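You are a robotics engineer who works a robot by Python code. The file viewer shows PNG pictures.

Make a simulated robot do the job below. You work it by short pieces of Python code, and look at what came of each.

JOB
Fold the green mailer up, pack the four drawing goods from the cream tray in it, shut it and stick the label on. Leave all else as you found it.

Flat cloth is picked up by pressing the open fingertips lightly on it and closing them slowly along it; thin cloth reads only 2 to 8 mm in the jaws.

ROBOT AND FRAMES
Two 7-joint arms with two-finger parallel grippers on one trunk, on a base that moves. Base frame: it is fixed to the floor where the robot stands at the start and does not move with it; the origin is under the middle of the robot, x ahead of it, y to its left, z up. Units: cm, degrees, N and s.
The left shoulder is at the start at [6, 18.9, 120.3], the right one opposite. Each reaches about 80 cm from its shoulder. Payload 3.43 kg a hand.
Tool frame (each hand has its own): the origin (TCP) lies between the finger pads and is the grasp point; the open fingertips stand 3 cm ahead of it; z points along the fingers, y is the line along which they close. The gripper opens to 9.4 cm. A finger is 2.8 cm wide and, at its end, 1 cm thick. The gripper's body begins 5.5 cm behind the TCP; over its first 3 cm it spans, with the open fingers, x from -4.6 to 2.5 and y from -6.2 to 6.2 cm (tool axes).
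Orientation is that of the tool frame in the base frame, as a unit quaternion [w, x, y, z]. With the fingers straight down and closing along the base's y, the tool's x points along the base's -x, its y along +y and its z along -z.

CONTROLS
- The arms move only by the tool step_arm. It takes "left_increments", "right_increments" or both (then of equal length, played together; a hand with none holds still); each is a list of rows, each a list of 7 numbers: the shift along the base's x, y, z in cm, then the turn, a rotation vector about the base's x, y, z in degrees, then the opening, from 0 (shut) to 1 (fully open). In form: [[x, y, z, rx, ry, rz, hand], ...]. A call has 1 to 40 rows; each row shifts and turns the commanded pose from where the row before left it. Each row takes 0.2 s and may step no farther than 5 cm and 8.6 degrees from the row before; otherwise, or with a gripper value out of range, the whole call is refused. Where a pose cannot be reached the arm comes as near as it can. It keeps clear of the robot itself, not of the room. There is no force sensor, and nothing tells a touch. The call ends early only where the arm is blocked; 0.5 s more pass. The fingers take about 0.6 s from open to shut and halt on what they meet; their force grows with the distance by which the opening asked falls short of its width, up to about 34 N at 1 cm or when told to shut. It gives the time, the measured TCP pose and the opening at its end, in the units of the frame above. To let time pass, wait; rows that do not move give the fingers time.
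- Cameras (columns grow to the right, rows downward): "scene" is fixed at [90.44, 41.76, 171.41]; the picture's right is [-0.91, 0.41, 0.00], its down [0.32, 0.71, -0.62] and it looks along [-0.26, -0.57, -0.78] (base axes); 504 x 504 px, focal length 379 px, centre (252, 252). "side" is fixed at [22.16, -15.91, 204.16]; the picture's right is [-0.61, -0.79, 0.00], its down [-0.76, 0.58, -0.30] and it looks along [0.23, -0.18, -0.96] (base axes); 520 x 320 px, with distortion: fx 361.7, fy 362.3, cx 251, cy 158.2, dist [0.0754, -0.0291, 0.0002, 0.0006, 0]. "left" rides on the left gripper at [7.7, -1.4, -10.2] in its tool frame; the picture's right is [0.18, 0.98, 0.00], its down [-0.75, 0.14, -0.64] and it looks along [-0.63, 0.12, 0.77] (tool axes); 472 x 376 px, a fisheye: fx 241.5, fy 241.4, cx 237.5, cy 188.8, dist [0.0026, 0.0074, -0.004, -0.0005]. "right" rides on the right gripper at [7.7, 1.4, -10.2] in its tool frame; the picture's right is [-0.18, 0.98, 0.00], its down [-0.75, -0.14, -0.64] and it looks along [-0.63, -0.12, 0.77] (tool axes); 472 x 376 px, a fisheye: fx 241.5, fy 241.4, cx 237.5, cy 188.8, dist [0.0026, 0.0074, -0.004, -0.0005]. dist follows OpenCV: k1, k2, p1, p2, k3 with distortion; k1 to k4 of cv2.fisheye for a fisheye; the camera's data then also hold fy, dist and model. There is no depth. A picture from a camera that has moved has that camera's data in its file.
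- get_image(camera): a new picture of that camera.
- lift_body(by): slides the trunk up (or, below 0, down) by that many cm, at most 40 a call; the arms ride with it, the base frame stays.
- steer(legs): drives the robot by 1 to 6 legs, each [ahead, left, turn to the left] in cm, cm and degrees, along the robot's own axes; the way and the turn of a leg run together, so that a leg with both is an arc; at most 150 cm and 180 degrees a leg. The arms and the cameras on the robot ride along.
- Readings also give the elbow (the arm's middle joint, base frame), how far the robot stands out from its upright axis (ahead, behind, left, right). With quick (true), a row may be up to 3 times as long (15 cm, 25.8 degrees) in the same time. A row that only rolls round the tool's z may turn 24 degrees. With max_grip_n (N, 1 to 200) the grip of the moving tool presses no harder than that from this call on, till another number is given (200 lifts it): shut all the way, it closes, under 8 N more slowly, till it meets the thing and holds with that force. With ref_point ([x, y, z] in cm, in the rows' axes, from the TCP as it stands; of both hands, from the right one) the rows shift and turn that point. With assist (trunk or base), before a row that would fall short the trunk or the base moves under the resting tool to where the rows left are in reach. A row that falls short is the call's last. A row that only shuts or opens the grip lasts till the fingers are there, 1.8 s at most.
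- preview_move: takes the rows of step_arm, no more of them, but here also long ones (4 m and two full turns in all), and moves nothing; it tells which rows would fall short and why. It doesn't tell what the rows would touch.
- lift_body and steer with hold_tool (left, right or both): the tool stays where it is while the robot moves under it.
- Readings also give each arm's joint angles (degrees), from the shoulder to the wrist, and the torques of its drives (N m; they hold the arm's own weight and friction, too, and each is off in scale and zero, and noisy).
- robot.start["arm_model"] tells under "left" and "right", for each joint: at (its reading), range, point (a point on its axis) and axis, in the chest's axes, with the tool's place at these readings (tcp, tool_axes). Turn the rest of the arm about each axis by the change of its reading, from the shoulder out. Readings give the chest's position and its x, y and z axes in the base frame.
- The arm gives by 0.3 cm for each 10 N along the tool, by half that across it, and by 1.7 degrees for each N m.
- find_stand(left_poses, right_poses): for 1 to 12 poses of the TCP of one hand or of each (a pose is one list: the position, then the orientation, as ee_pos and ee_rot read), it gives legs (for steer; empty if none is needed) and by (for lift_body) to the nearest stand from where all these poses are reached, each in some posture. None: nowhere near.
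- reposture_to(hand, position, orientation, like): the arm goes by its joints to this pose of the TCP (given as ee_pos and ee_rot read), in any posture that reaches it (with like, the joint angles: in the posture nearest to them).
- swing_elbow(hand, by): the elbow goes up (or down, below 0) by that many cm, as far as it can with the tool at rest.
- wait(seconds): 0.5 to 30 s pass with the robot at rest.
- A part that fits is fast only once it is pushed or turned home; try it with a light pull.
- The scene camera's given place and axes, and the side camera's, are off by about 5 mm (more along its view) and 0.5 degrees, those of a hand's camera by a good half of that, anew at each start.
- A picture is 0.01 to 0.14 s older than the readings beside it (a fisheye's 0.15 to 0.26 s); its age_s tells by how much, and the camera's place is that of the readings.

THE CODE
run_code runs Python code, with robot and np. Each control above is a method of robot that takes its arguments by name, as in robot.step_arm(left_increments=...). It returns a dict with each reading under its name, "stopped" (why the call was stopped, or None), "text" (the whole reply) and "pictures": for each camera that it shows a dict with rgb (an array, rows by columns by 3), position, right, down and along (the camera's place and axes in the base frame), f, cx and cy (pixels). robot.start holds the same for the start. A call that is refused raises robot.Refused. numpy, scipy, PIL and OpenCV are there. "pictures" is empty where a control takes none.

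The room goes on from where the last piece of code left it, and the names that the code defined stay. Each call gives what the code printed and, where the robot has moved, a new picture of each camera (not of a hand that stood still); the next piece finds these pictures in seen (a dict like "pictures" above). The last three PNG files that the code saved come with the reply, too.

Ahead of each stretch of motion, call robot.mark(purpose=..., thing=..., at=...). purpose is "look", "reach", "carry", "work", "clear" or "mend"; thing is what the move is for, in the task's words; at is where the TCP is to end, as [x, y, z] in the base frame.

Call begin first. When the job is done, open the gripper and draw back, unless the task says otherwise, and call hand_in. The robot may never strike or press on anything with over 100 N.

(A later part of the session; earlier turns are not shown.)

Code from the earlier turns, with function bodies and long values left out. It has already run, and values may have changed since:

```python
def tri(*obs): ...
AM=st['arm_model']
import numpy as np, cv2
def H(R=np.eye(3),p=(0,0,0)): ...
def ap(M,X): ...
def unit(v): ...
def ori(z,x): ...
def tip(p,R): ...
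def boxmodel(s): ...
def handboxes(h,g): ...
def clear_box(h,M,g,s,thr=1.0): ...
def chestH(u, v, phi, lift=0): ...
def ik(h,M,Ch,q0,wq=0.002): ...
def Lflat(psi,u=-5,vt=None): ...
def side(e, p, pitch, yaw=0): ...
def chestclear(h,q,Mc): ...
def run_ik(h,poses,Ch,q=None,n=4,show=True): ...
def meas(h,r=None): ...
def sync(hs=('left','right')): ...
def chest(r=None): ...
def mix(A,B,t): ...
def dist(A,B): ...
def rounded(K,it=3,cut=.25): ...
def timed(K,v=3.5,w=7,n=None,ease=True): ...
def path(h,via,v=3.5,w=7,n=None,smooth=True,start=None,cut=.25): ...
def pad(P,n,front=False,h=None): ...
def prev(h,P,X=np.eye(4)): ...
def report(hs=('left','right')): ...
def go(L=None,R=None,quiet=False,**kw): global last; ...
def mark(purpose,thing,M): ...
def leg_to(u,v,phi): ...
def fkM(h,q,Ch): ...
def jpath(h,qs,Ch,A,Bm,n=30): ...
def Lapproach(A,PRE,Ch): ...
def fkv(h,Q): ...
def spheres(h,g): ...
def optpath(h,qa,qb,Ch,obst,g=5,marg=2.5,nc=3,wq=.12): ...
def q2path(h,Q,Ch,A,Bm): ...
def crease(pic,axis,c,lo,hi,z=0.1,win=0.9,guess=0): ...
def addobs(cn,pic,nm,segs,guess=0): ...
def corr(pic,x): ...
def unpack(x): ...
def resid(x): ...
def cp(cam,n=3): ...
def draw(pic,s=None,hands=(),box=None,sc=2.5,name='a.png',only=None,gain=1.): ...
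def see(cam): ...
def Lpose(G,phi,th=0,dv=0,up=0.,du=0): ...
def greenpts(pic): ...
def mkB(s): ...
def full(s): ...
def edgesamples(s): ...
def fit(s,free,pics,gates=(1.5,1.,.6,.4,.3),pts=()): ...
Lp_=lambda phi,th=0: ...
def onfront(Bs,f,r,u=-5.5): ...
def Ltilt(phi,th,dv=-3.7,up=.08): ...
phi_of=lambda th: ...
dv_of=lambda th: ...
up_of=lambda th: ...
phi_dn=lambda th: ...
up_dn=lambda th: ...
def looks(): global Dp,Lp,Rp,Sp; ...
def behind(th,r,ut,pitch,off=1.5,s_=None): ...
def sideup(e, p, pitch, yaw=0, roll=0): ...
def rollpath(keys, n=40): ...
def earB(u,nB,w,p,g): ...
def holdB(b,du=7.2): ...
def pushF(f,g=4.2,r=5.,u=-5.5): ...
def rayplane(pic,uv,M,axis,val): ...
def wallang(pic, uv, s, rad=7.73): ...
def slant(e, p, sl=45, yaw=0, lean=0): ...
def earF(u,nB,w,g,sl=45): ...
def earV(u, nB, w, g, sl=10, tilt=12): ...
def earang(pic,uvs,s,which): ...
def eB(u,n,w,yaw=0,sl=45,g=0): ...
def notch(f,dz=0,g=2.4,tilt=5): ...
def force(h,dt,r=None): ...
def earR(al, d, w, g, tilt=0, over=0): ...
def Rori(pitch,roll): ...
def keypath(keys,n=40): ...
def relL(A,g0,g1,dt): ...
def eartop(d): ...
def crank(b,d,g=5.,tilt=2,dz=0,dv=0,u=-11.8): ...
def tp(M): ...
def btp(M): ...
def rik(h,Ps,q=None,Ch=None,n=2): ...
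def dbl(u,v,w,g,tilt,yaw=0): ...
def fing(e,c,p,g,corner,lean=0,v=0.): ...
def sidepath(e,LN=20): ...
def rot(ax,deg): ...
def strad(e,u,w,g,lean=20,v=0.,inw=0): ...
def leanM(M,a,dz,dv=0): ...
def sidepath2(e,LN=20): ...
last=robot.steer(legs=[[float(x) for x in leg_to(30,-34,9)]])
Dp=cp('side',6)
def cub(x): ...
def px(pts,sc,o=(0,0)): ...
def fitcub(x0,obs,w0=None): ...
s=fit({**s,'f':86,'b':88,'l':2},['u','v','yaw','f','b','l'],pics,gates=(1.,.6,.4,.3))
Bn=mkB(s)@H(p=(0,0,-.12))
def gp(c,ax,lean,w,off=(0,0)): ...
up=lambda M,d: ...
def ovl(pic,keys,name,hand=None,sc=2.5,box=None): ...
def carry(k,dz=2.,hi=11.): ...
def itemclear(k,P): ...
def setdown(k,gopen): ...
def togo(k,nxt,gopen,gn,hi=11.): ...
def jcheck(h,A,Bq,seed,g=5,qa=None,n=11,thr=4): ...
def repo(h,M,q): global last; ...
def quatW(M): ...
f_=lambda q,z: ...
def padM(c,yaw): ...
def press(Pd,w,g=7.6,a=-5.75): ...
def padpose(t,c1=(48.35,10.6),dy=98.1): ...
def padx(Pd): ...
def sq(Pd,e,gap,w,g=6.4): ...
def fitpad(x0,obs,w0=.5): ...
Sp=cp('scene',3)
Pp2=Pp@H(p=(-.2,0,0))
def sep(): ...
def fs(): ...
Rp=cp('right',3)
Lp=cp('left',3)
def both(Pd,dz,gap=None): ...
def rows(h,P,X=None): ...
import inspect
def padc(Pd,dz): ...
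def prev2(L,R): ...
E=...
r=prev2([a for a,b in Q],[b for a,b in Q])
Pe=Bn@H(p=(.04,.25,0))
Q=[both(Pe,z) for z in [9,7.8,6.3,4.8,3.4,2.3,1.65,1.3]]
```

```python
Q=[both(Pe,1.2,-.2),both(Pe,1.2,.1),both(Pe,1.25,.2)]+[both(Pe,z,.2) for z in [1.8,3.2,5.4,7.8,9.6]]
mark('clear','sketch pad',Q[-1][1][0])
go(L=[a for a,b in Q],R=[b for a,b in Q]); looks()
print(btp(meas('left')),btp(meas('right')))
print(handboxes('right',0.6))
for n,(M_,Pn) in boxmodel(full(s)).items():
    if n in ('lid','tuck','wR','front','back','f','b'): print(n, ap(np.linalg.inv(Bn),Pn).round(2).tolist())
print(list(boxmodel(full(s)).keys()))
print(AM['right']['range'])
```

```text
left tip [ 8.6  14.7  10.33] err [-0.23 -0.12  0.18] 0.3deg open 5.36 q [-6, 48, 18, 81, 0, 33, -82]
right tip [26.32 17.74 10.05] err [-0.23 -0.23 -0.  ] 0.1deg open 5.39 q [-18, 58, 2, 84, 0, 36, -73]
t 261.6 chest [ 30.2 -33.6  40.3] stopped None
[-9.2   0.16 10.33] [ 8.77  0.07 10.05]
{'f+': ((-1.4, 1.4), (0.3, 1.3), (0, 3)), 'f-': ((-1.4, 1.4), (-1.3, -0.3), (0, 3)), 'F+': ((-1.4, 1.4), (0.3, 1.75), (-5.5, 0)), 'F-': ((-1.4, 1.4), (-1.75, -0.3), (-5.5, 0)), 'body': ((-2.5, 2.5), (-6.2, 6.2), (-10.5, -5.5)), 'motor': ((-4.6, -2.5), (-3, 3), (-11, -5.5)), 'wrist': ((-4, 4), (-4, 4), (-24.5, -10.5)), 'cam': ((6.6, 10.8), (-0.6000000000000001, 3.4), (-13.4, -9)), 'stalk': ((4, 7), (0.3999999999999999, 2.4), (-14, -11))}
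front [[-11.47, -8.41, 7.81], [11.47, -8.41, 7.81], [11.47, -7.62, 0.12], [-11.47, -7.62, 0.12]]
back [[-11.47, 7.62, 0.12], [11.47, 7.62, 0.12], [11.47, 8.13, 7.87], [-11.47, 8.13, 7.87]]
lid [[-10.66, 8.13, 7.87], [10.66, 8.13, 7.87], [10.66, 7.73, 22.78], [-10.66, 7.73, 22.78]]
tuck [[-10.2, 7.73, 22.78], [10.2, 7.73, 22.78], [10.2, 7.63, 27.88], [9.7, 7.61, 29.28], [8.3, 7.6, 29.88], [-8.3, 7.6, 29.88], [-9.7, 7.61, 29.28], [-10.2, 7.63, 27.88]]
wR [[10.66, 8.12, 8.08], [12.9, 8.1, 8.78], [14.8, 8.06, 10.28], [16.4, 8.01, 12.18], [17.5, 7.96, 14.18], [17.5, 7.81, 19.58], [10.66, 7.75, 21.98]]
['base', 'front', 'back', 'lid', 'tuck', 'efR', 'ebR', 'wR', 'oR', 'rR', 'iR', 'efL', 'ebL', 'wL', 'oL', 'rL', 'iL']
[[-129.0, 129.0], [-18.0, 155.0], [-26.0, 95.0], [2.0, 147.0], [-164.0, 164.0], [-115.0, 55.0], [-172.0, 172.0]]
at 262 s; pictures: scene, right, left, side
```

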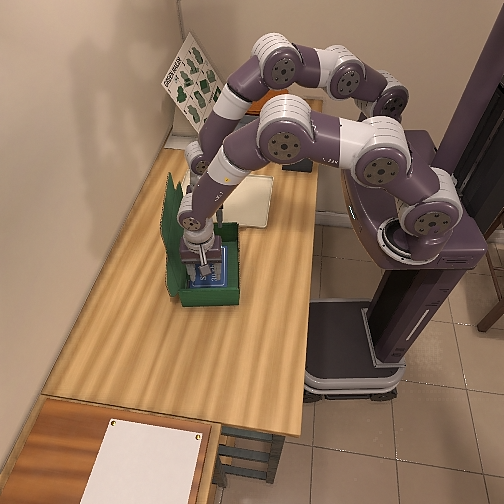

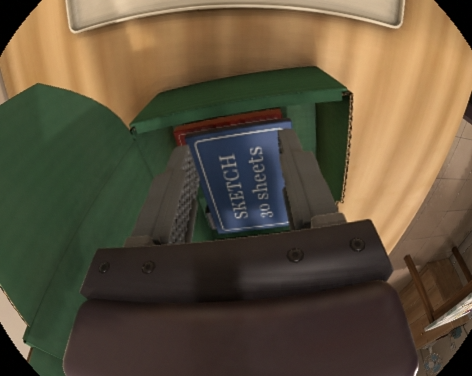

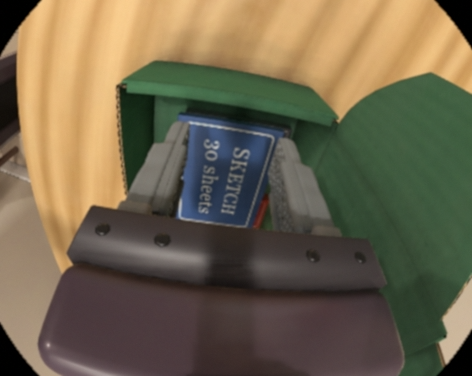

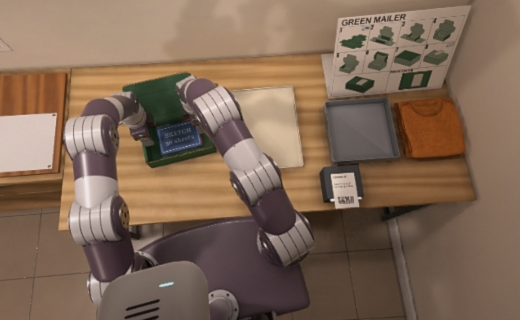

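```python
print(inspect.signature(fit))
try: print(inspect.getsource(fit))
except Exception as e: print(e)
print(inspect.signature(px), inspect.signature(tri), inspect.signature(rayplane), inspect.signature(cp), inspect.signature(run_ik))
draw(Rp,full(s),sc=2.5,name='a.png',gain=1.4,only=['lid','tuck','wR','wL','front','back','rR','rL'])
draw(Lp,full(s),sc=2.5,name='b.png',gain=1.4,only=['lid','tuck','wR','wL','front','back','rR','rL'])
draw(Dp,full(s),sc=7,name='c.png',gain=1.4,box=(100,60,240,180),only=['lid','tuck','wR','wL','front','back','rR','rL'])
```

```text
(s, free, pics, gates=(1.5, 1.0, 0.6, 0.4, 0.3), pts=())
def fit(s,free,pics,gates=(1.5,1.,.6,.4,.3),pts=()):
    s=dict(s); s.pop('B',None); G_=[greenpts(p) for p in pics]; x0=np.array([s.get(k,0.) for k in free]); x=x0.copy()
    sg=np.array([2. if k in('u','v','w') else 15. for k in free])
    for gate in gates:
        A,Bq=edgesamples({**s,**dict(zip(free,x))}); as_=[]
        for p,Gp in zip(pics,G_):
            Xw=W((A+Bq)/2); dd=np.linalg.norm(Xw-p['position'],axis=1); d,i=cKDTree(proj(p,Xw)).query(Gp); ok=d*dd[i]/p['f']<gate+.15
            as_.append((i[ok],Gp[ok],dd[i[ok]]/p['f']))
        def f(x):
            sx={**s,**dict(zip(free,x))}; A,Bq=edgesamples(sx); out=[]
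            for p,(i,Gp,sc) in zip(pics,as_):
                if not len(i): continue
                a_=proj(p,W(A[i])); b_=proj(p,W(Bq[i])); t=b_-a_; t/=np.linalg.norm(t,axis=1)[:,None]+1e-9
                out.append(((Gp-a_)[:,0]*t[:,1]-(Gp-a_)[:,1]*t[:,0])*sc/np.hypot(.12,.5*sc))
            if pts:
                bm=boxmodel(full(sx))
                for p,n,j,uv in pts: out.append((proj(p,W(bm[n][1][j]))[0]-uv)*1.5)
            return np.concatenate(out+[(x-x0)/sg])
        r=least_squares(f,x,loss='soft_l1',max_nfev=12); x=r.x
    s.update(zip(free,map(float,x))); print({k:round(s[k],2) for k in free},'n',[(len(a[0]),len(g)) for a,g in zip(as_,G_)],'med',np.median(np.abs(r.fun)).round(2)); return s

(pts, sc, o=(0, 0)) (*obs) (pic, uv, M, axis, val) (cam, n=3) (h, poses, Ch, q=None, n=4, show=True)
at 262 s; pictures: a.png, b.png, c.png
```

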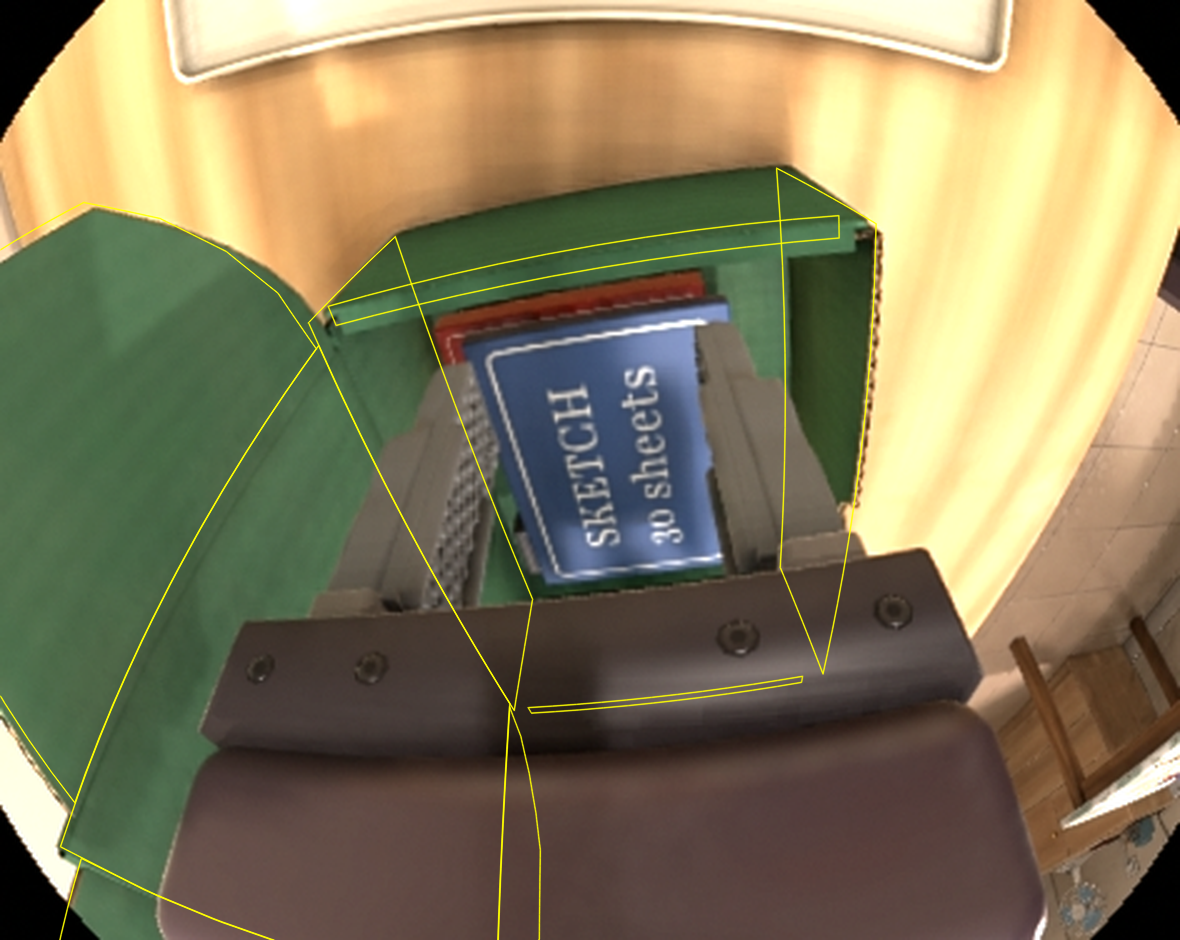

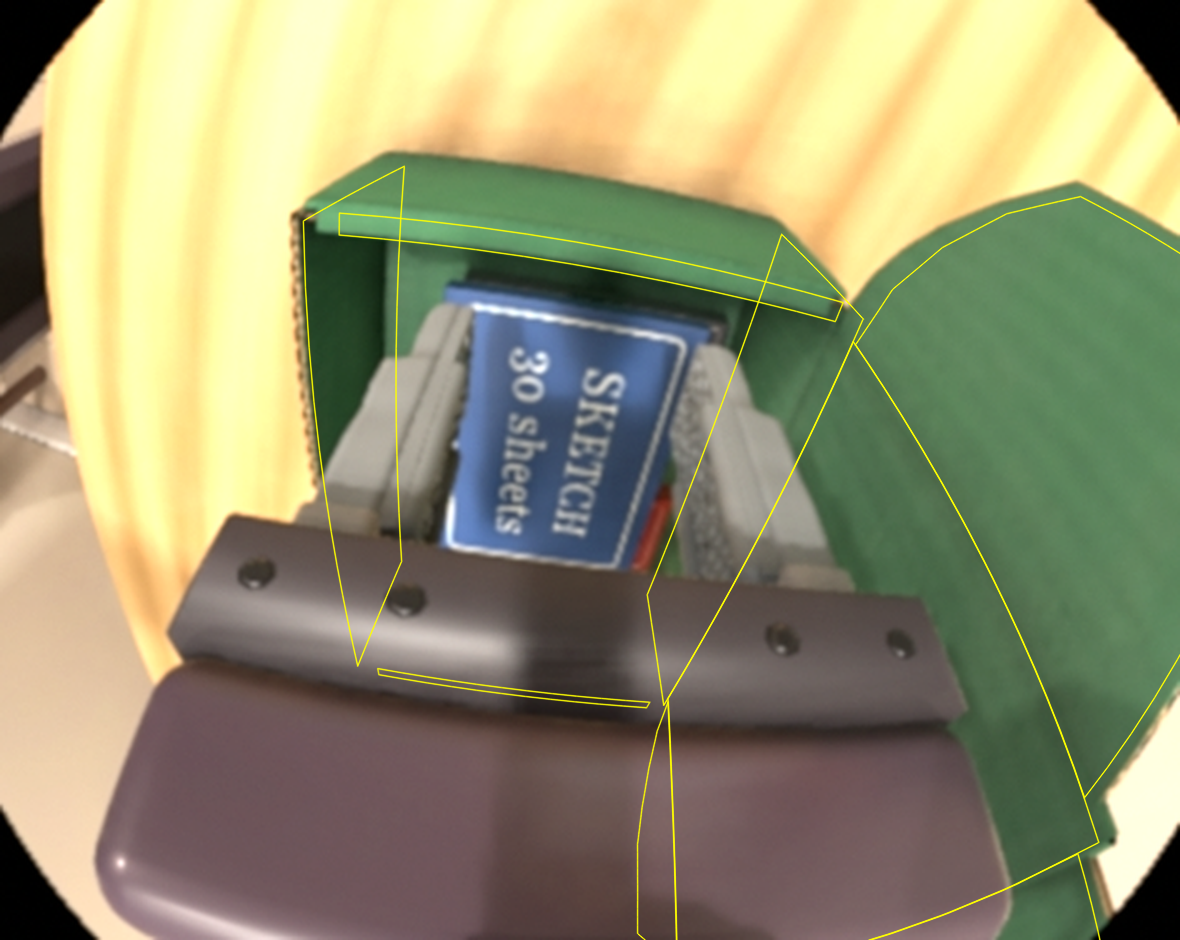

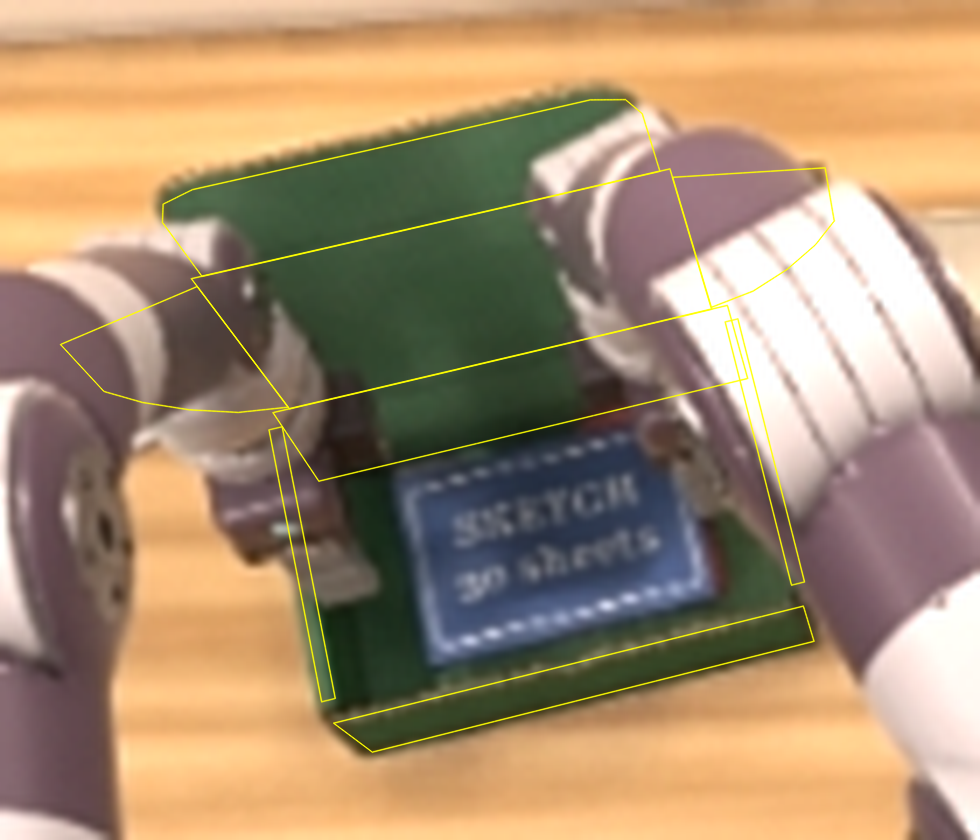

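```python
VH,WH=8.13,7.87
def lidax(lam):
    c,s_=np.cos(np.radians(lam)),np.sin(np.radians(lam)); return np.array([0,-c,s_]),np.array([0,-s_,-c])
def wingpose(e,lam,om,a=30,h=3.4,rho=9.3,cam=1,vh=None,back=0,Bx=None,du=0):
    r_,n_=lidax(lam); d=e*np.cos(np.radians(om))*np.array([1.,0,0])+np.sin(np.radians(om))*n_
    ca,sa=np.cos(np.radians(a)),np.sin(np.radians(a)); z=-(ca*r_+sa*d); x=cam*(ca*d-sa*r_)
    p=np.array([e*(10.66+du),VH if vh is None else vh,WH])+rho*r_+h*d-back*z
    return (Bn if Bx is None else Bx)@tip(p,ori(z,x))
def tuckpose(lam,phi,tilt=10,d=4.5,u=8.4,cam=1,vh=None,back=0,off=0,Bx=None):
    r_,n_=lidax(lam); c,s_=np.cos(np.radians(phi)),np.sin(np.radians(phi)); t_=c*r_+s_*n_; o_=s_*r_-c*n_
    ct,st=np.cos(np.radians(tilt)),np.sin(np.radians(tilt)); z=-ct*np.array([1.,0,0])+st*t_; x=cam*(ct*t_+st*np.array([1.,0,0]))
    p=np.array([u,VH if vh is None else vh,WH])+14.91*r_+d*t_-back*z+off*o_
    return (Bn if Bx is None else Bx)@tip(p,ori(z,x))
def chain(h,Ps,q0,Ch):
    q=np.array(q0,float); Qs=[]; er=0
    for M in Ps:
        q,e_=ik(h,M,Ch,q); Qs.append(q); er=max(er,e_)
    return np.array(Qs),er
seq=[(88.5,0),(88.5,23),(88.5,46),(88.5,70),(88.5,93),(78,93),(67,93),(56,93),(45,93),(38,93)]
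Ch=chest(); print(Ch.round(2))
for h,e in (('left',-1),('right',1)):
  for cam in (1,-1):
    Ps=[wingpose(e,l_,o_,cam=cam) for l_,o_ in seq]
    seen_=[]
    for seed in ([0,50,20,80,j5,j6,j7] for j5,j6 in ((60,40),(-60,40),(120,-40),(-120,-40)) for j7 in (-130,-40,40,130)):
        Qs,er=chain(h,Ps,seed,Ch)
        key=tuple((Qs[0][4:]/40).round())
        if key in seen_: continue
        seen_.append(key); print(h,cam,round(er,2),Qs[0].round(),Qs[4].round(),Qs[-1].round(),np.abs(np.diff(Qs,axis=0)).max().round())
```

```text
[[ -0.16  -0.99  -0.    30.22]
 [  0.99  -0.16   0.   -33.56]
 [ -0.    -0.     1.    40.34]
 [  0.     0.     0.     1.  ]]
left 1 1.44 [  12.   66.  -12.   79.   37.   54. -124.] [  -7.   13.   58.   75.  114.   -6. -105.] [-13.  33.  94.  57.  16. -85.   3.] 61.0
left 1 10.92 [ 13.  58. -12. 111.  91.  31. 171.] [  3.  51. -12. 128. 163.  24. 171.] [  5.  12.  94.  65. 163.  54. 171.] 67.0
left 1 7.45 [  13.   62.    3.   63. -146.  -62.   59.] [ -7.  15.  54.  78. -77.   6.  86.] [ -16.   14.   94.   61. -154.   54.  171.] 50.0
left 1 13.34 [ -2.  55. -12. 104. 163. -14. 114.] [  3.  51. -12. 128. 163.  24. 171.] [  5.  12.  94.  65. 163.  54. 171.] 67.0
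left -1 4.15 [ 12.  66. -12.  79.  37.  54.  56.] [ -7.  13.  58.  75. 114.  -6.  75.] [-15.  32.  94.  54.  21. -82. 171.] 61.0
left -1 7.15 [  13.   62.    3.   63. -146.  -62. -121.] [ -7.  15.  54.  78. -77.   6. -94.] [ -12.   14.   94.   63. -162.   54.   -1.] 50.0
left -1 13.34 [ -2.  55. -12. 104. 163. -14. -67.] [ -7.  13.  59.  75. 117.  -6.  72.] [-15.  32.  94.  54.  21. -82. 171.] 129.0
left -1 10.15 [ 13.  58. -12. 111. -89. -31. 171.] [ -7.  50. -12. 121.  30. -11. 160.] [-15.  32.  94.  54.  21. -82. 171.] 67.0
right 1 0.62 [   2.   67.  -12.   76.   38.   54. -117.] [-20.  23.  45.  79. 109. -12. -90.] [-32.  34.  94.  47.  33. -78.   0.] 45.0
right 1 13.18 [  1.  58. -12. 111. 101.  29. 171.] [ -7.  52. -12. 124. 163.  23. 171.] [ -6.  17.  94.  58. 163.  54. 171.] 83.0
right 1 6.14 [   2.   62.    3.   64. -144.  -58.   65.] [-20.  25.  40.  82. -77.  11.  96.] [ -31.   20.   94.   51. -142.   54.  171.] 45.0
right 1 13.18 [-12.  56. -12. 104. 163. -10. 122.] [ -7.  52. -12. 124. 163.  23. 171.] [ -6.  17.  94.  58. 163.  54. 171.] 83.0
right -1 2.54 [  2.  67. -12.  76.  38.  54.  63.] [-20.  23.  45.  79. 109. -12.  90.] [-35.  35.  94.  43.  40. -75. 171.] 45.0
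right -1 6.12 [   2.   62.    3.   64. -144.  -58. -115.] [-20.  25.  40.  82. -77.  11. -84.] [ -30.   20.   94.   52. -144.   54.   -7.] 45.0
right -1 12.65 [-12.  56. -12. 104. 163. -10. -58.] [-20.  22.  46.  78. 110. -12.  88.] [-35.  35.  94.  43.  40. -75. 171.] 126.0
right -1 9.99 [  1.  58. -12. 111. -79. -29. 171.] [-20.  33.  24.  94.  84. -11. 114.] [-35.  35.  94.  43.  40. -75. 171.] 73.0
at 262 s; pictures: none, as the robot has not moved
```

```python
def st(lam,om,phi=0,b=None):
    d=dict(s); 
    if b is not None: d['b']=b
    d['l']=180-lam-d['b']; d['wL']=d['wR']=om; d['t']=phi; return full(d)
print(ap(np.linalg.inv(Bn),boxmodel(st(45,90,90))['wR'][1]).round(2), ap(np.linalg.inv(Bn),boxmodel(st(45,90,90))['tuck'][1]).round(2))
seq=[(88.5,0),(88.5,23),(88.5,46),(88.5,70),(88.5,93),(78,93),(67,93),(56,93),(48,93),(42,93)]
WP=dict(a=12,h=4.6,rho=9.7)
for h,e in (('left',-1),('right',1)):
    Ps=[wingpose(e,l_,o_,**WP) for l_,o_ in seq]
    Qs,er=chain(h,Ps,last[h+'_joint angles'],Ch); print(h,er)
    for (l_,o_),M,q in zip(seq,Ps,Qs):
        print(l_,o_,q.round(),btp(M),[c for c in sorted(clear_box(h,M,.6,st(l_,o_),2.0),key=lambda c:c[2]) if c[1][0]!='w'][:3])
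```

```text
[[10.66  7.98  8.02]
 [10.66  5.9   6.93]
 [10.66  3.49  6.65]
 [10.66  1.02  6.86]
 [10.66 -1.17  7.5 ]
 [10.66 -4.99 11.32]
 [10.66 -1.85 17.85]] [[-10.2   -2.42  18.42]
 [ 10.2   -2.42  18.42]
 [ 10.2   -6.02  14.81]
 [  9.7   -7.01  13.82]
 [  8.3   -7.44  13.4 ]
 [ -8.3   -7.44  13.4 ]
 [ -9.7   -7.01  13.82]
 [-10.2   -6.02  14.81]]
left 0.005370225857571695
88.5 0 [   7.   56.    5.   65.   15.   54. -105.] [-15.26   7.88  17.57] []
88.5 23 [  6.  47.  10.  77.  17.  42. -85.] [-14.89   6.08  17.52] []
88.5 46 [  4.  42.  12.  86.  17.  31. -61.] [-13.86   4.57  17.48] []
88.5 70 [ -0.  38.  13.  92.   9.  24. -27.] [-12.23   3.55  17.45] []
88.5 93 [-5. 37. 15. 92. -5. 23. 14.] [-10.42   3.28  17.45] [('motor', 'tuck', 1.7)]
78 93 [ -6.  17.  47.  85. -28.   8.  37.] [-10.42   1.62  16.4 ] [('motor', 'tuck', 1.7)]
67 93 [ -8.  20.  44. 100.  17. -19.  -6.] [-10.42   0.11  15.  ] [('motor', 'tuck', 1.7)]
56 93 [ -9.  20.  53. 101.  12. -41.   1.] [-10.42  -1.1   13.34] [('motor', 'tuck', 1.7)]
48 93 [-10.  24.  60.  99.  12. -57.   3.] [-10.42  -1.77  12.  ] [('motor', 'tuck', 1.7)]
42 93 [-11.  29.  65.  95.  12. -68.   4.] [-10.42  -2.15  10.95] [('motor', 'tuck', 1.7), ('f+', 'oL', 1.8), ('f+', 'rL', 1.8)]
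right 0.8001029929114853
88.5 0 [ -4.  61.  -4.  69.  15.  53. -96.] [15.26  7.88 17.57] []
88.5 23 [ -5.  54.  -1.  81.  17.  40. -75.] [14.89  6.08 17.52] []
88.5 46 [ -8.  48.   1.  90.  14.  30. -49.] [13.86  4.57 17.48] []
88.5 70 [-12.  46.   2.  94.   4.  25. -12.] [12.23  3.55 17.45] []
88.5 93 [-17.  46.   3.  93. -10.  26.  27.] [10.42  3.28 17.45] [('motor', 'tuck', 1.7)]
78 93 [-19.  25.  37.  85. -41.  12.  60.] [10.42  1.62 16.4 ] [('motor', 'tuck', 1.7)]
67 93 [-22.  -3.  90.  54. -68.  14.  88.] [10.42  0.11 15.  ] [('motor', 'tuck', 1.7)]
56 93 [ -25.   -2.   94.   61. -131.   24.  154.] [10.42 -1.1  13.34] [('motor', 'tuck', 1.7)]
48 93 [ -28.    4.   94.   64. -144.   39.  170.] [10.42 -1.77 12.  ] [('motor', 'tuck', 1.7)]
42 93 [ -31.   11.   94.   62. -142.   48.  171.] [10.42 -2.15 10.95] [('motor', 'tuck', 1.7), ('f-', 'oR', 1.8), ('f-', 'rR', 1.8)]
at 262 s; pictures: none, as the robot has not moved
```

```python
def reachw(h,e,WP,pit=8):
    Mg=wingpose(e,88.5,0,**WP); Mb=wingpose(e,88.5,0,**WP,back=4.6)
    def v_(p,a,pt): 
        z=np.array([-e*np.sin(np.radians(a)),np.sin(np.radians(pt)),-np.cos(np.radians(a))]); z/=np.linalg.norm(z); x=np.array([e*1.,0,0]); x-=z*(x@z); x/=np.linalg.norm(x)
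        return Bn@tip(p,ori(z,x))
    return path(h,[(v_((e*12,.8,16),3,2),.42),(v_((e*16,3.2,22),6,pit*.6),.3),(v_((e*16.4,7.7,22.3),9,pit*.5),.28),(Mg,.28)],v=2.8)
PL=reachw('left',-1,WP); PR=reachw('right',1,WP); print(len(PL),len(PR))
for h,P in (('left',PL),('right',PR)):
    for M,g in P: print(h,btp(M),round(g,2),sorted(clear_box(h,M,g*9.4,full(s),1.5),key=lambda c:c[2])[:2])
seq2=[(88.5,o) for o in np.linspace(0,93,13)[1:]]+[(l_,93) for l_ in np.linspace(88.5,42,11)[1:]]
n_=min(len(PL),len(PR))
FL=PL[:n_]+[(wingpose(-1,l_,o_,**WP),0) for l_,o_ in seq2]; FR=PR[:n_]+[(wingpose(1,l_,o_,**WP),0) for l_,o_ in seq2]
r=prev2(FL,FR); print(r['text'])
```

```text
9 9
left [-9.59  0.36 11.36] 0.54 [('body', 'lid', 1.2), ('body', 'tuck', 1.2)]
left [-10.86   0.62  13.79] 0.48 [('body', 'lid', 1.1), ('body', 'tuck', 1.1)]
left [-12.2    1.06  16.15] 0.42 [('body', 'tuck', 0.8)]
left [-13.61   1.77  18.41] 0.37 []
left [-15.04   2.81  20.54] 0.33 []
left [-16.1    4.79  22.04] 0.29 []
left [-16.18   7.31  21.53] 0.28 [('f+', 'wL', 1.5)]
left [-15.58   7.83  18.91] 0.28 [('f+', 'wL', 1.3), ('f-', 'wL', 1.3)]
left [-15.26   7.88  17.57] 0.28 [('f+', 'wL', 1.3), ('f-', 'wL', 1.3)]
right [ 9.65  0.36 11.28] 0.54 [('body', 'lid', 1.2), ('body', 'tuck', 1.2)]
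right [10.89  0.62 13.73] 0.48 [('body', 'lid', 1.1), ('body', 'tuck', 1.1)]
right [12.2   1.06 16.12] 0.42 [('body', 'tuck', 0.8)]
right [13.6   1.77 18.39] 0.37 []
right [15.03  2.8  20.52] 0.33 []
right [16.1   4.77 22.04] 0.29 []
right [16.18  7.3  21.53] 0.28 [('f-', 'wR', 1.5)]
right [15.59  7.83 18.92] 0.28 [('f+', 'wR', 1.3), ('f-', 'wR', 1.3)]
right [15.26  7.88 17.57] 0.28 [('f+', 'wR', 1.3), ('f-', 'wR', 1.3)]
left hand would fall short: row 26, 30, 31 (row 26: joint 3 at its end (1 is at the shoulder); short by 0.4 cm and 1.0 degrees; another posture of the arm reaches the last pose; with assist the robot looks for a place from which the rows are in reach)
right hand would fall short: row 31 (row 31: joint 3, 7 at its end (1 is at the shoulder); short by 0.4 cm and 1.0 degrees; another posture of the arm reaches the last pose; with assist the robot looks for a place from which the rows are in reach)
left hand would fall short: row 26, 30, 31 (row 26: joint 3 at its end (1 is at the shoulder); short by 0.4 cm and 1.0 degrees; another posture of the arm reaches the last pose; with assist the robot looks for a place from which the rows are in reach)
right hand would fall short: row 31 (row 31: joint 3, 7 at its end (1 is at the shoulder); short by 0.4 cm and 1.0 degrees; another posture of the arm reaches the last pose; with assist the robot looks for a place from which the rows are in reach)
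at 262 s; pictures: scene, side
```

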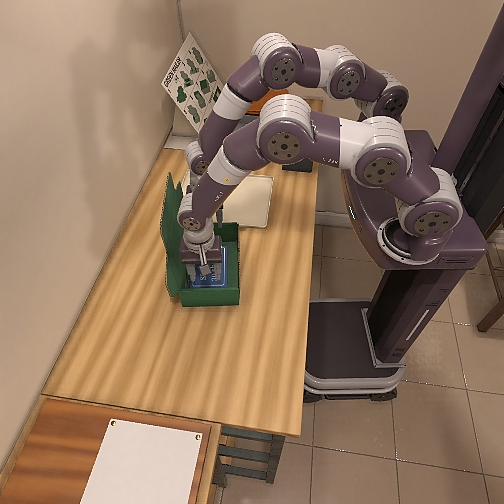

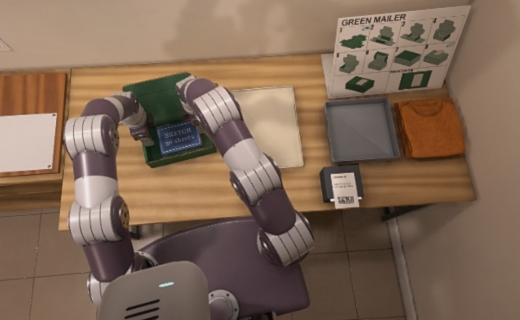

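```python
def prev2(L,R,X=None,show=True):
    r=robot.preview_move(left_increments=rows('left',L,X),right_increments=rows('right',R,X))
    if show: print(r['text'][:600])
    return r
import re
def short(r): return re.sub(r'; another posture.*?\)|; with assist.*?\)',')',r['text']).replace('\n',' | ').replace(' (1 is at the shoulder)','')[:330]
for a_,h_,rho_ in ((10,4.8,9.7),(16,4.4,9.6),(22,4.0,9.5),(28,3.6,9.4),(34,3.3,9.3)):
    WP=dict(a=a_,h=h_,rho=rho_)
    PL=reachw('left',-1,WP); PR=reachw('right',1,WP); n_=min(len(PL),len(PR))
    seq2=[(88.5,o) for o in np.linspace(0,93,13)[1:]]+[(l_,93) for l_ in np.linspace(88.5,46,13)[1:]]
    FL=PL[:n_]+[(wingpose(-1,l_,o_,**WP),0) for l_,o_ in seq2]; FR=PR[:n_]+[(wingpose(1,l_,o_,**WP),0) for l_,o_ in seq2]
    print(a_,n_,len(FL),short(prev2(FL,FR,show=False)))
print(r.keys())
```

```text
10 9 33 left hand would fall short: row 28, 32, 33 (row 28: joint 3 at its end; short by 0.4 cm and 2.0 degrees)
16 9 33 left hand would fall short: row 27, 32, 33 (row 27: joint 3 at its end; short by 0.6 cm and 3.0 degrees)
22 10 34 left hand would fall short: row 9, 23, 28, 33, 34 (row 9: joint 6 at its end; short by 0.6 cm and 2.0 degrees) | right hand would fall short: row 34 (row 34: joint 3, 7 at its end; short by 0.8 cm and 3.0 degrees)
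28 10 34 left hand would fall short: row 9, 10, 33, 34 (row 9: joint 6 at its end; short by 1.9 cm and 7.0 degrees)
34 11 35 left hand would fall short: row 9, 10, 11, 24, 34, 35 (row 9: joint 6 at its end; short by 1.4 cm and 6.0 degrees) | right hand would fall short: row 10, 11 (row 10: joint 6 at its end; short by 1.0 cm and 4.0 degrees)
dict_keys(['stopped', 'text', 'left hand would fall short', 'right hand would fall short', 'pictures'])
at 262 s; pictures: scene, side
```

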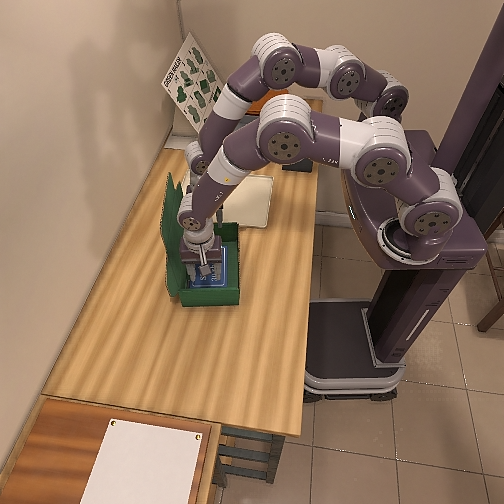

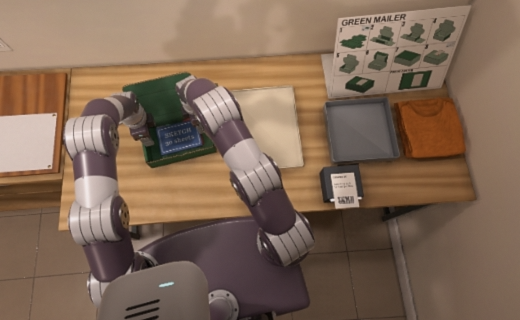

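```python
def fullseq(WP,lend=52,nl=24,om=93,nw=5):
    PL=reachw('left',-1,WP); PR=reachw('right',1,WP)
    PL=[PL[len(PL)//3],PL[2*len(PL)//3],PL[-1]]; PR=[PR[len(PR)//3],PR[2*len(PR)//3],PR[-1]]
    seq2=[(88.5,o) for o in np.linspace(0,om,nw+1)[1:]]+[(l_,om) for l_ in np.linspace(88.5,lend,nl+1)[1:]]
    return PL+[(wingpose(-1,l_,o_,**WP),0) for l_,o_ in seq2],PR+[(wingpose(1,l_,o_,**WP),0) for l_,o_ in seq2]
for a_,h_,rho_ in ((7,5.0,9.7),(10,4.8,9.7)):
  for dz in (0,3,6):
    FL,FR=fullseq(dict(a=a_,h=h_,rho=rho_),nl=30)
    print(a_,dz,len(FL),short(prev2(FL,FR,X=H(p=(0,0,dz)),show=False)))
```

```text
7 0 38 every row is in reach
7 3 38 every row is in reach
7 6 38 left hand would fall short: row 2, 3, 4 (row 2: joint 6 at its end; short by 2.4 cm and 1.0 degrees) | right hand would fall short: row 2, 3, 4 (row 2: joint 6 at its end; short by 2.3 cm and 1.0 degrees)
10 0 38 every row is in reach
10 3 38 every row is in reach
10 6 38 left hand would fall short: row 2, 3, 4 (row 2: joint 6 at its end; short by 2.4 cm and 2.0 degrees) | right hand would fall short: row 2, 3, 4 (row 2: joint 6 at its end; short by 2.3 cm and 1.0 degrees)
at 262 s; pictures: scene, side
```

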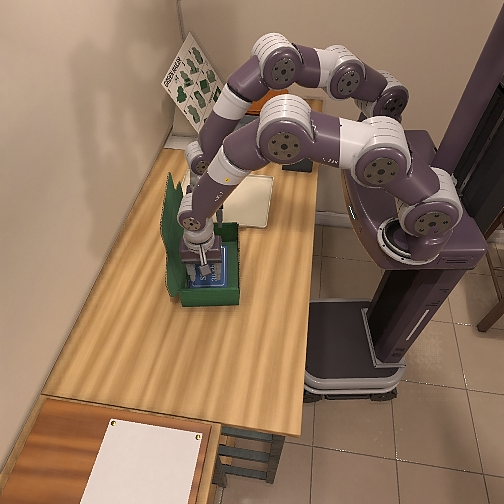

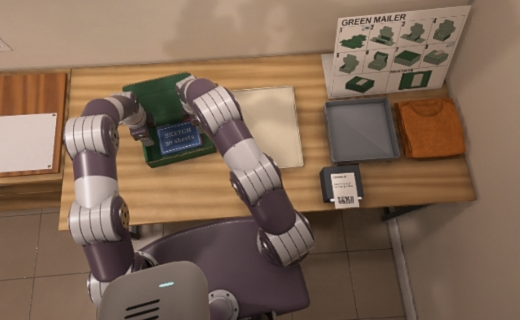

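```python
WP=dict(a=10,h=4.8,rho=9.7)
tseq=[(52,0),(52,20),(51,40),(49,60),(46,80),(41,95),(35,100),(30,100),(26,100)]
for tilt in (8,20):
  for cam in (1,-1):
    Ps=[tuckpose(l_,p_,tilt=tilt,cam=cam) for l_,p_ in tseq]; seen_=[]
    for seed in ([20,60,20,80,j5,-70,j7] for j5 in (-130,-70) for j7 in (-130,-40,40,130)):
        Qs,er=chain('right',Ps,seed,Ch); key=tuple((Qs[0][4:]/40).round())
        if key in seen_ or er>3: continue
        seen_.append(key); print(tilt,cam,round(er,2),Qs[0].round(),Qs[4].round(),Qs[-1].round())
for (l_,p_) in tseq:
    M=tuckpose(l_,p_,tilt=8,cam=-1); print(l_,p_,btp(M),[c for c in sorted(clear_box('right',M,.3,st(l_,90,p_),1.0),key=lambda c:c[2]) if c[1]!='tuck'][:4], ap(np.linalg.inv(Bn),boxmodel(st(l_,90,p_))['tuck'][1][4]).round(2))
```

```text
8 1 0.0 [  10.   72.    8.   77. -103. -102.  164.] [  11.   72.   17.   72. -109.  -92.   75.] [  12.   76.   23.   66. -106.  -86.   31.]
8 -1 0.0 [  10.   72.    9.   77. -103. -102.  -16.] [  11.   71.   18.   71. -109.  -92. -105.] [  12.   76.   23.   65. -106.  -87. -149.]
20 1 0.01 [   8.   85.    2.   65. -102. -114.  168.] [   8.   74.   11.   68. -118.  -92.   82.] [  10.   69.   21.   73. -111.  -76.   34.]
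20 -1 0.01 [   8.   85.    3.   65. -102. -114.  -12.] [   8.   74.   11.   68. -118.  -92.  -98.] [  10.   69.   21.   73. -111.  -76. -146.]
52 0 [ 8.4  -3.82 23.17] [] [ 8.3  -5.42 25.22]
52 20 [ 8.4  -4.87 22.  ] [] [ 8.3  -7.07 23.39]
51 40 [ 8.4  -5.67 20.32] [] [ 8.3  -8.23 20.82]
49 60 [ 8.4  -6.07 18.26] [] [ 8.3  -8.62 17.77]
46 80 [ 8.4  -5.96 16.08] [('F+', 'wR', 0.9)] [ 8.3  -8.12 14.63]
41 95 [ 8.4  -5.77 14.01] [('f+', 'wR', 0.3), ('F+', 'wR', 0.5)] [ 8.3  -7.3  11.91]
35 100 [ 8.4  -5.99 12.34] [('f+', 'wR', 0.1), ('F+', 'wR', 0.5)] [ 8.3  -7.09  9.99]
30 100 [ 8.4  -6.32 11.1 ] [('f+', 'wR', 0.1), ('F+', 'wR', 0.5)] [ 8.3  -7.21  8.66]
26 100 [ 8.4  -6.51 10.08] [('f+', 'wR', 0.1), ('F+', 'wR', 0.5), ('F+', 'oR', 0.8), ('F+', 'rR', 0.8)] [ 8.3  -7.23  7.58]
at 262 s; pictures: none, as the robot has not moved
```

```python
def reachw(h,e,WP,pit=6):
    Mg=wingpose(e,88.5,0,**WP)
    def v_(p,a,pt): 
        z=np.array([-e*np.sin(np.radians(a)),np.sin(np.radians(pt)),-np.cos(np.radians(a))]); z/=np.linalg.norm(z); x=np.array([e*1.,0,0]); x-=z*(x@z); x/=np.linalg.norm(x)
        return Bn@tip(p,ori(z,x))
    return path(h,[(v_((e*12,.2,16),2,0),.44),(v_((e*16.2,2.8,22.3),5,pit*.6),.34),(v_((e*16.5,7.9,22.6),8,pit*.5),.32),(Mg,.32)],n=13)
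PL=reachw('left',-1,WP); PR=reachw('right',1,WP)
for h,P in (('left',PL),('right',PR)):
    print(h,[(btp(M).round(1).tolist(),sorted(clear_box(h,M,g*9.4,full(s),1.3),key=lambda c:c[2])[:1]) for M,g in P])
r=prev2(PL,PR); assert 'every row' in r['text']
mark('reach','lid wings of the mailer',PR[-1][0])
go(L=PL,R=PR); looks()
draw(Rp,full(s),sc=2.5,name='a.png',gain=1.4,only=['lid','tuck','wR','wL','front','back','rR','rL'])
draw(Lp,full(s),sc=2.5,name='b.png',gain=1.4,only=['lid','tuck','wR','wL','front','back','rR','rL'])
draw(Sp,full(s),sc=5,box=(130,140,280,320),name='c.png')
```

```text
left [([-9.4, 0.2, 11.0], [('body', 'lid', 1.3)]), ([-10.3, 0.2, 12.7], [('body', 'tuck', 1.2)]), ([-11.2, 0.3, 14.4], [('body', 'tuck', 1.2)]), ([-12.1, 0.5, 16.0], [('body', 'tuck', 1.0)]), ([-13.1, 1.0, 17.6], [('body', 'tuck', 1.1)]), ([-14.1, 1.5, 19.2], []), ([-15.1, 2.3, 20.6], []), ([-15.9, 3.5, 21.9], []), ([-16.3, 5.3, 22.4], []), ([-16.4, 7.1, 22.1], []), ([-16.0, 7.8, 20.4], []), ([-15.7, 7.9, 18.5], []), ([-15.5, 7.9, 17.6], [])]
right [([9.5, 0.2, 10.9], [('body', 'lid', 1.3)]), ([10.3, 0.2, 12.6], [('body', 'tuck', 1.2)]), ([11.2, 0.3, 14.3], [('body', 'lid', 1.2)]), ([12.1, 0.5, 16.0], [('body', 'tuck', 1.0)]), ([13.1, 0.9, 17.6], [('body', 'tuck', 1.1)]), ([14.1, 1.5, 19.2], []), ([15.1, 2.3, 20.6], []), ([15.9, 3.5, 21.8], []), ([16.3, 5.2, 22.4], []), ([16.4, 7.1, 22.1], []), ([16.0, 7.8, 20.4], []), ([15.7, 7.9, 18.5], []), ([15.5, 7.9, 17.6], [])]
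every row is in reach
left tip [ 1.04 21.05 17.62] err [-0.05 -0.15  0.05] 0.1deg open 3.12 q [6, 53, 8, 65, 13, 53, -103]
right tip [31.42 26.73 17.56] err [-0.11  0.12 -0.01] 0.2deg open 3.08 q [-4, 60, -3, 69, 12, 52, -94]
t 265.3 chest [ 30.2 -33.5  40.3] stopped None
at 265 s; pictures: scene, right, left, side, a.png, b.png, c.png
```

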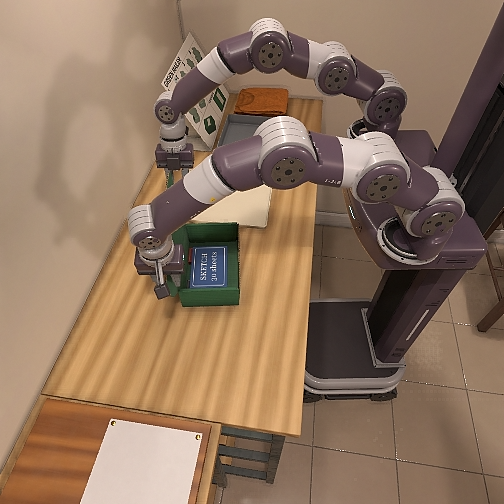

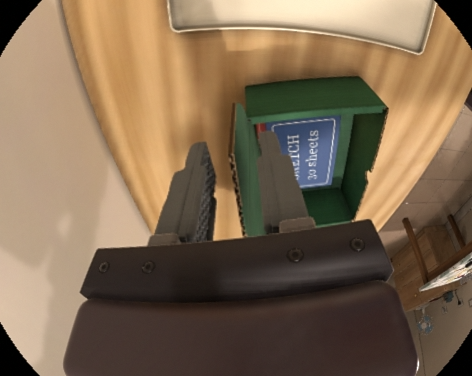

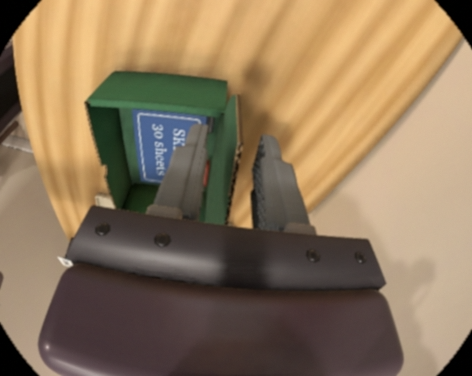

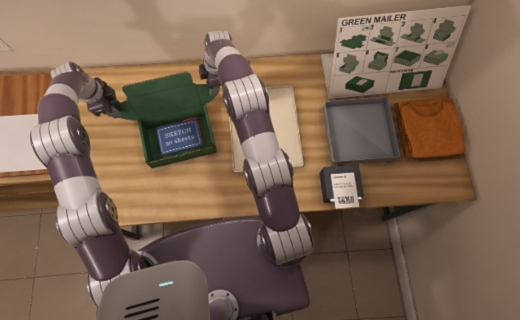

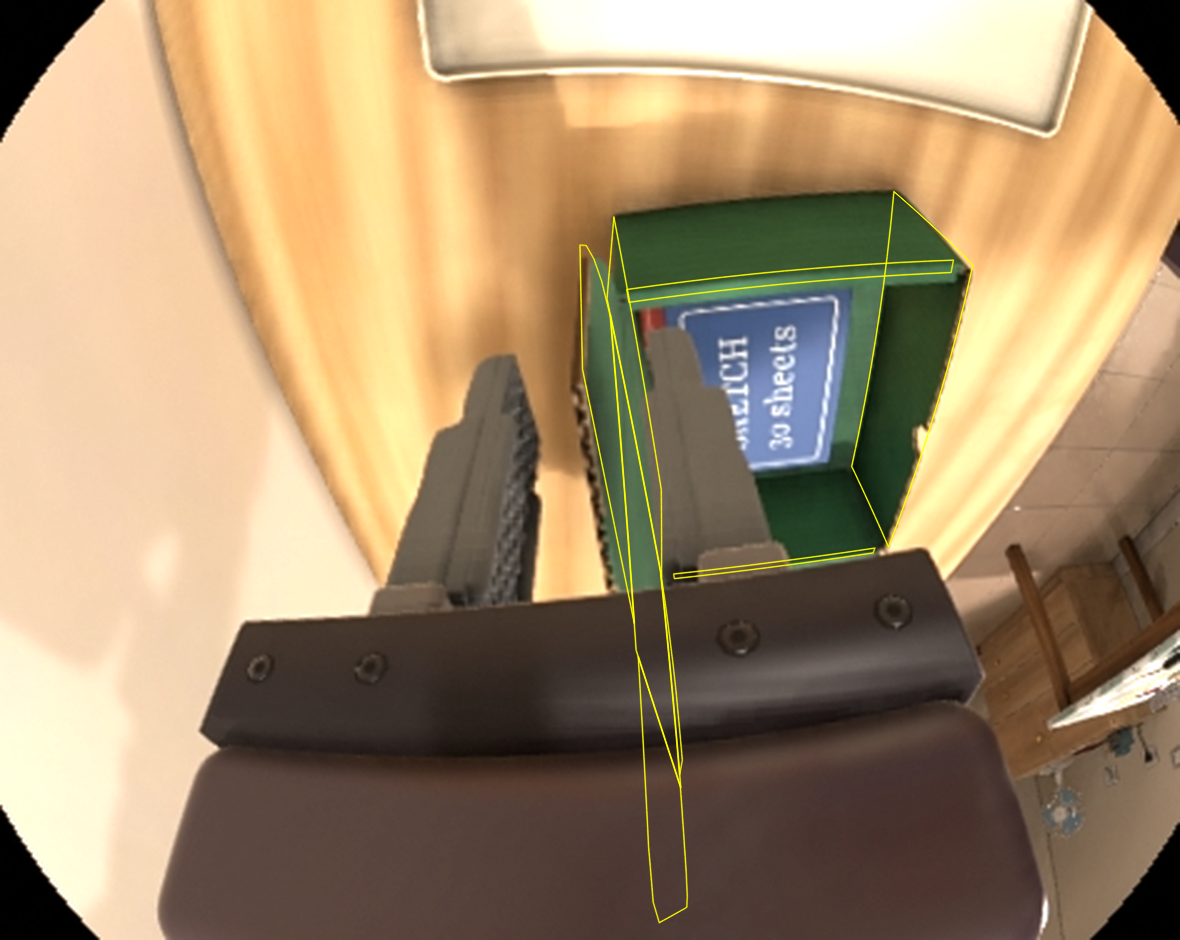

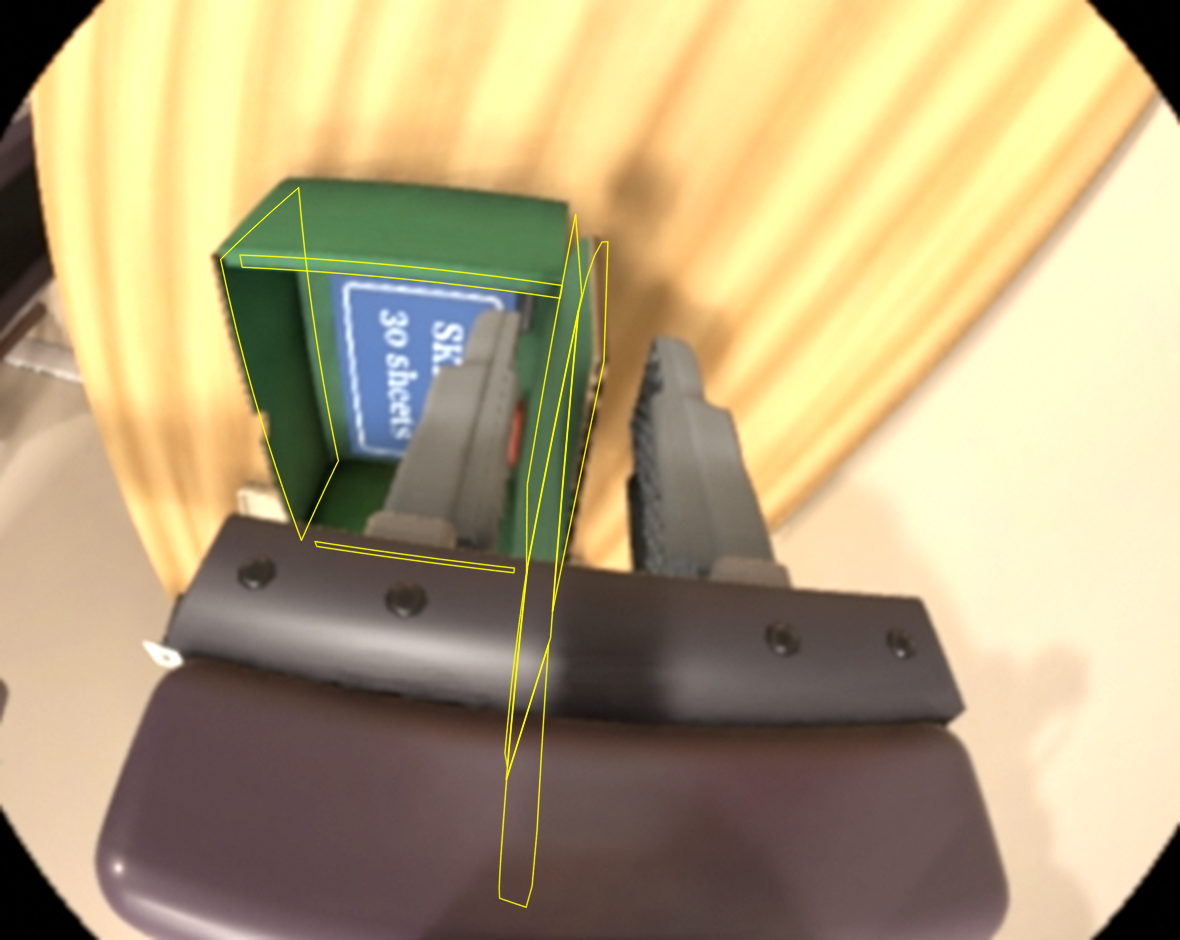

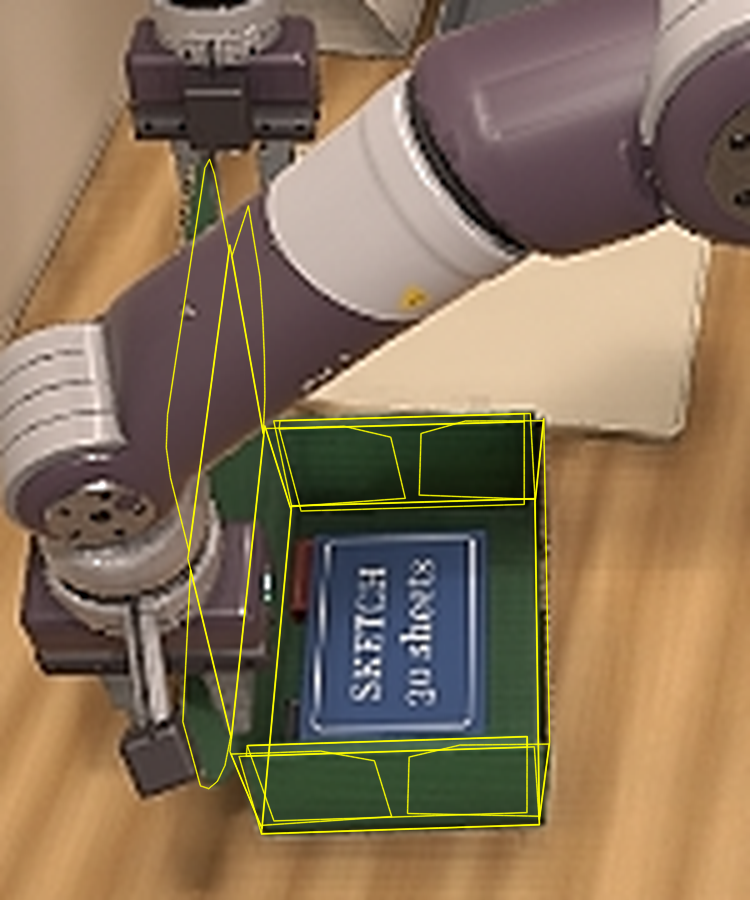

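```python
LAM=89.3
def WPs(seq,g=0,**kw): return [(wingpose(-1,l_,o_,**{**WP,**kw}),g) for l_,o_ in seq],[(wingpose(1,l_,o_,**{**WP,**kw}),g) for l_,o_ in seq]
tqL=np.array(last['left_joint torques']); tqR=np.array(last['right_joint torques'])
a_,b_=WPs([(LAM,0)],.15); a2,b2=WPs([(LAM,0)])
mark('work','lid wings of the mailer',wingpose(1,LAM,93,**WP))
go(L=a_+a2,R=b_+b2,max_grip_n=25); fs()
a_,b_=WPs([(LAM,o) for o in (3,9,16,23,30,37,44,50)])
go(L=a_,R=b_); fs(); looks()
S1=st(LAM,50)
draw(Rp,S1,sc=2.5,name='a.png',gain=1.4,only=['lid','tuck','wR','wL','front','back','rR','rL'])
draw(Lp,S1,sc=2.5,name='b.png',gain=1.4,only=['lid','tuck','wR','wL','front','back','rR','rL'])
```

```text
left tip [ 1.   21.33 17.64] err [-0.07 -0.    0.07] 0.3deg open 0.61 q [6, 54, 8, 64, 12, 55, -102]
right tip [31.63 26.66 17.55] err [ 0.11 -0.08 -0.01] 0.1deg open 0.62 q [-4, 61, -4, 68, 12, 54, -94]
t 266.6 chest [ 30.2 -33.5  40.3] stopped None
sep 31.09 F [-1.2 -1.2 -2.6] [-0.5  0.3 -0. ]
left tip [ 3.11 17.83 17.63] err [-0.28 -0.19  0.11] 0.7deg open 0.61 q [3, 39, 16, 84, 12, 33, -51]
right tip [30.66 22.53 17.63] err [ 0.19 -0.29  0.11] 0.2deg open 0.61 q [-9, 47, 3, 88, 10, 33, -40]
t 268.7 chest [ 30.1 -33.6  40.3] stopped None
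sep 27.95 F [ 2.7  2.  -6.6] [-5.   2.1 -6.7]
at 269 s; pictures: scene, right, left, side, a.png, b.png
```

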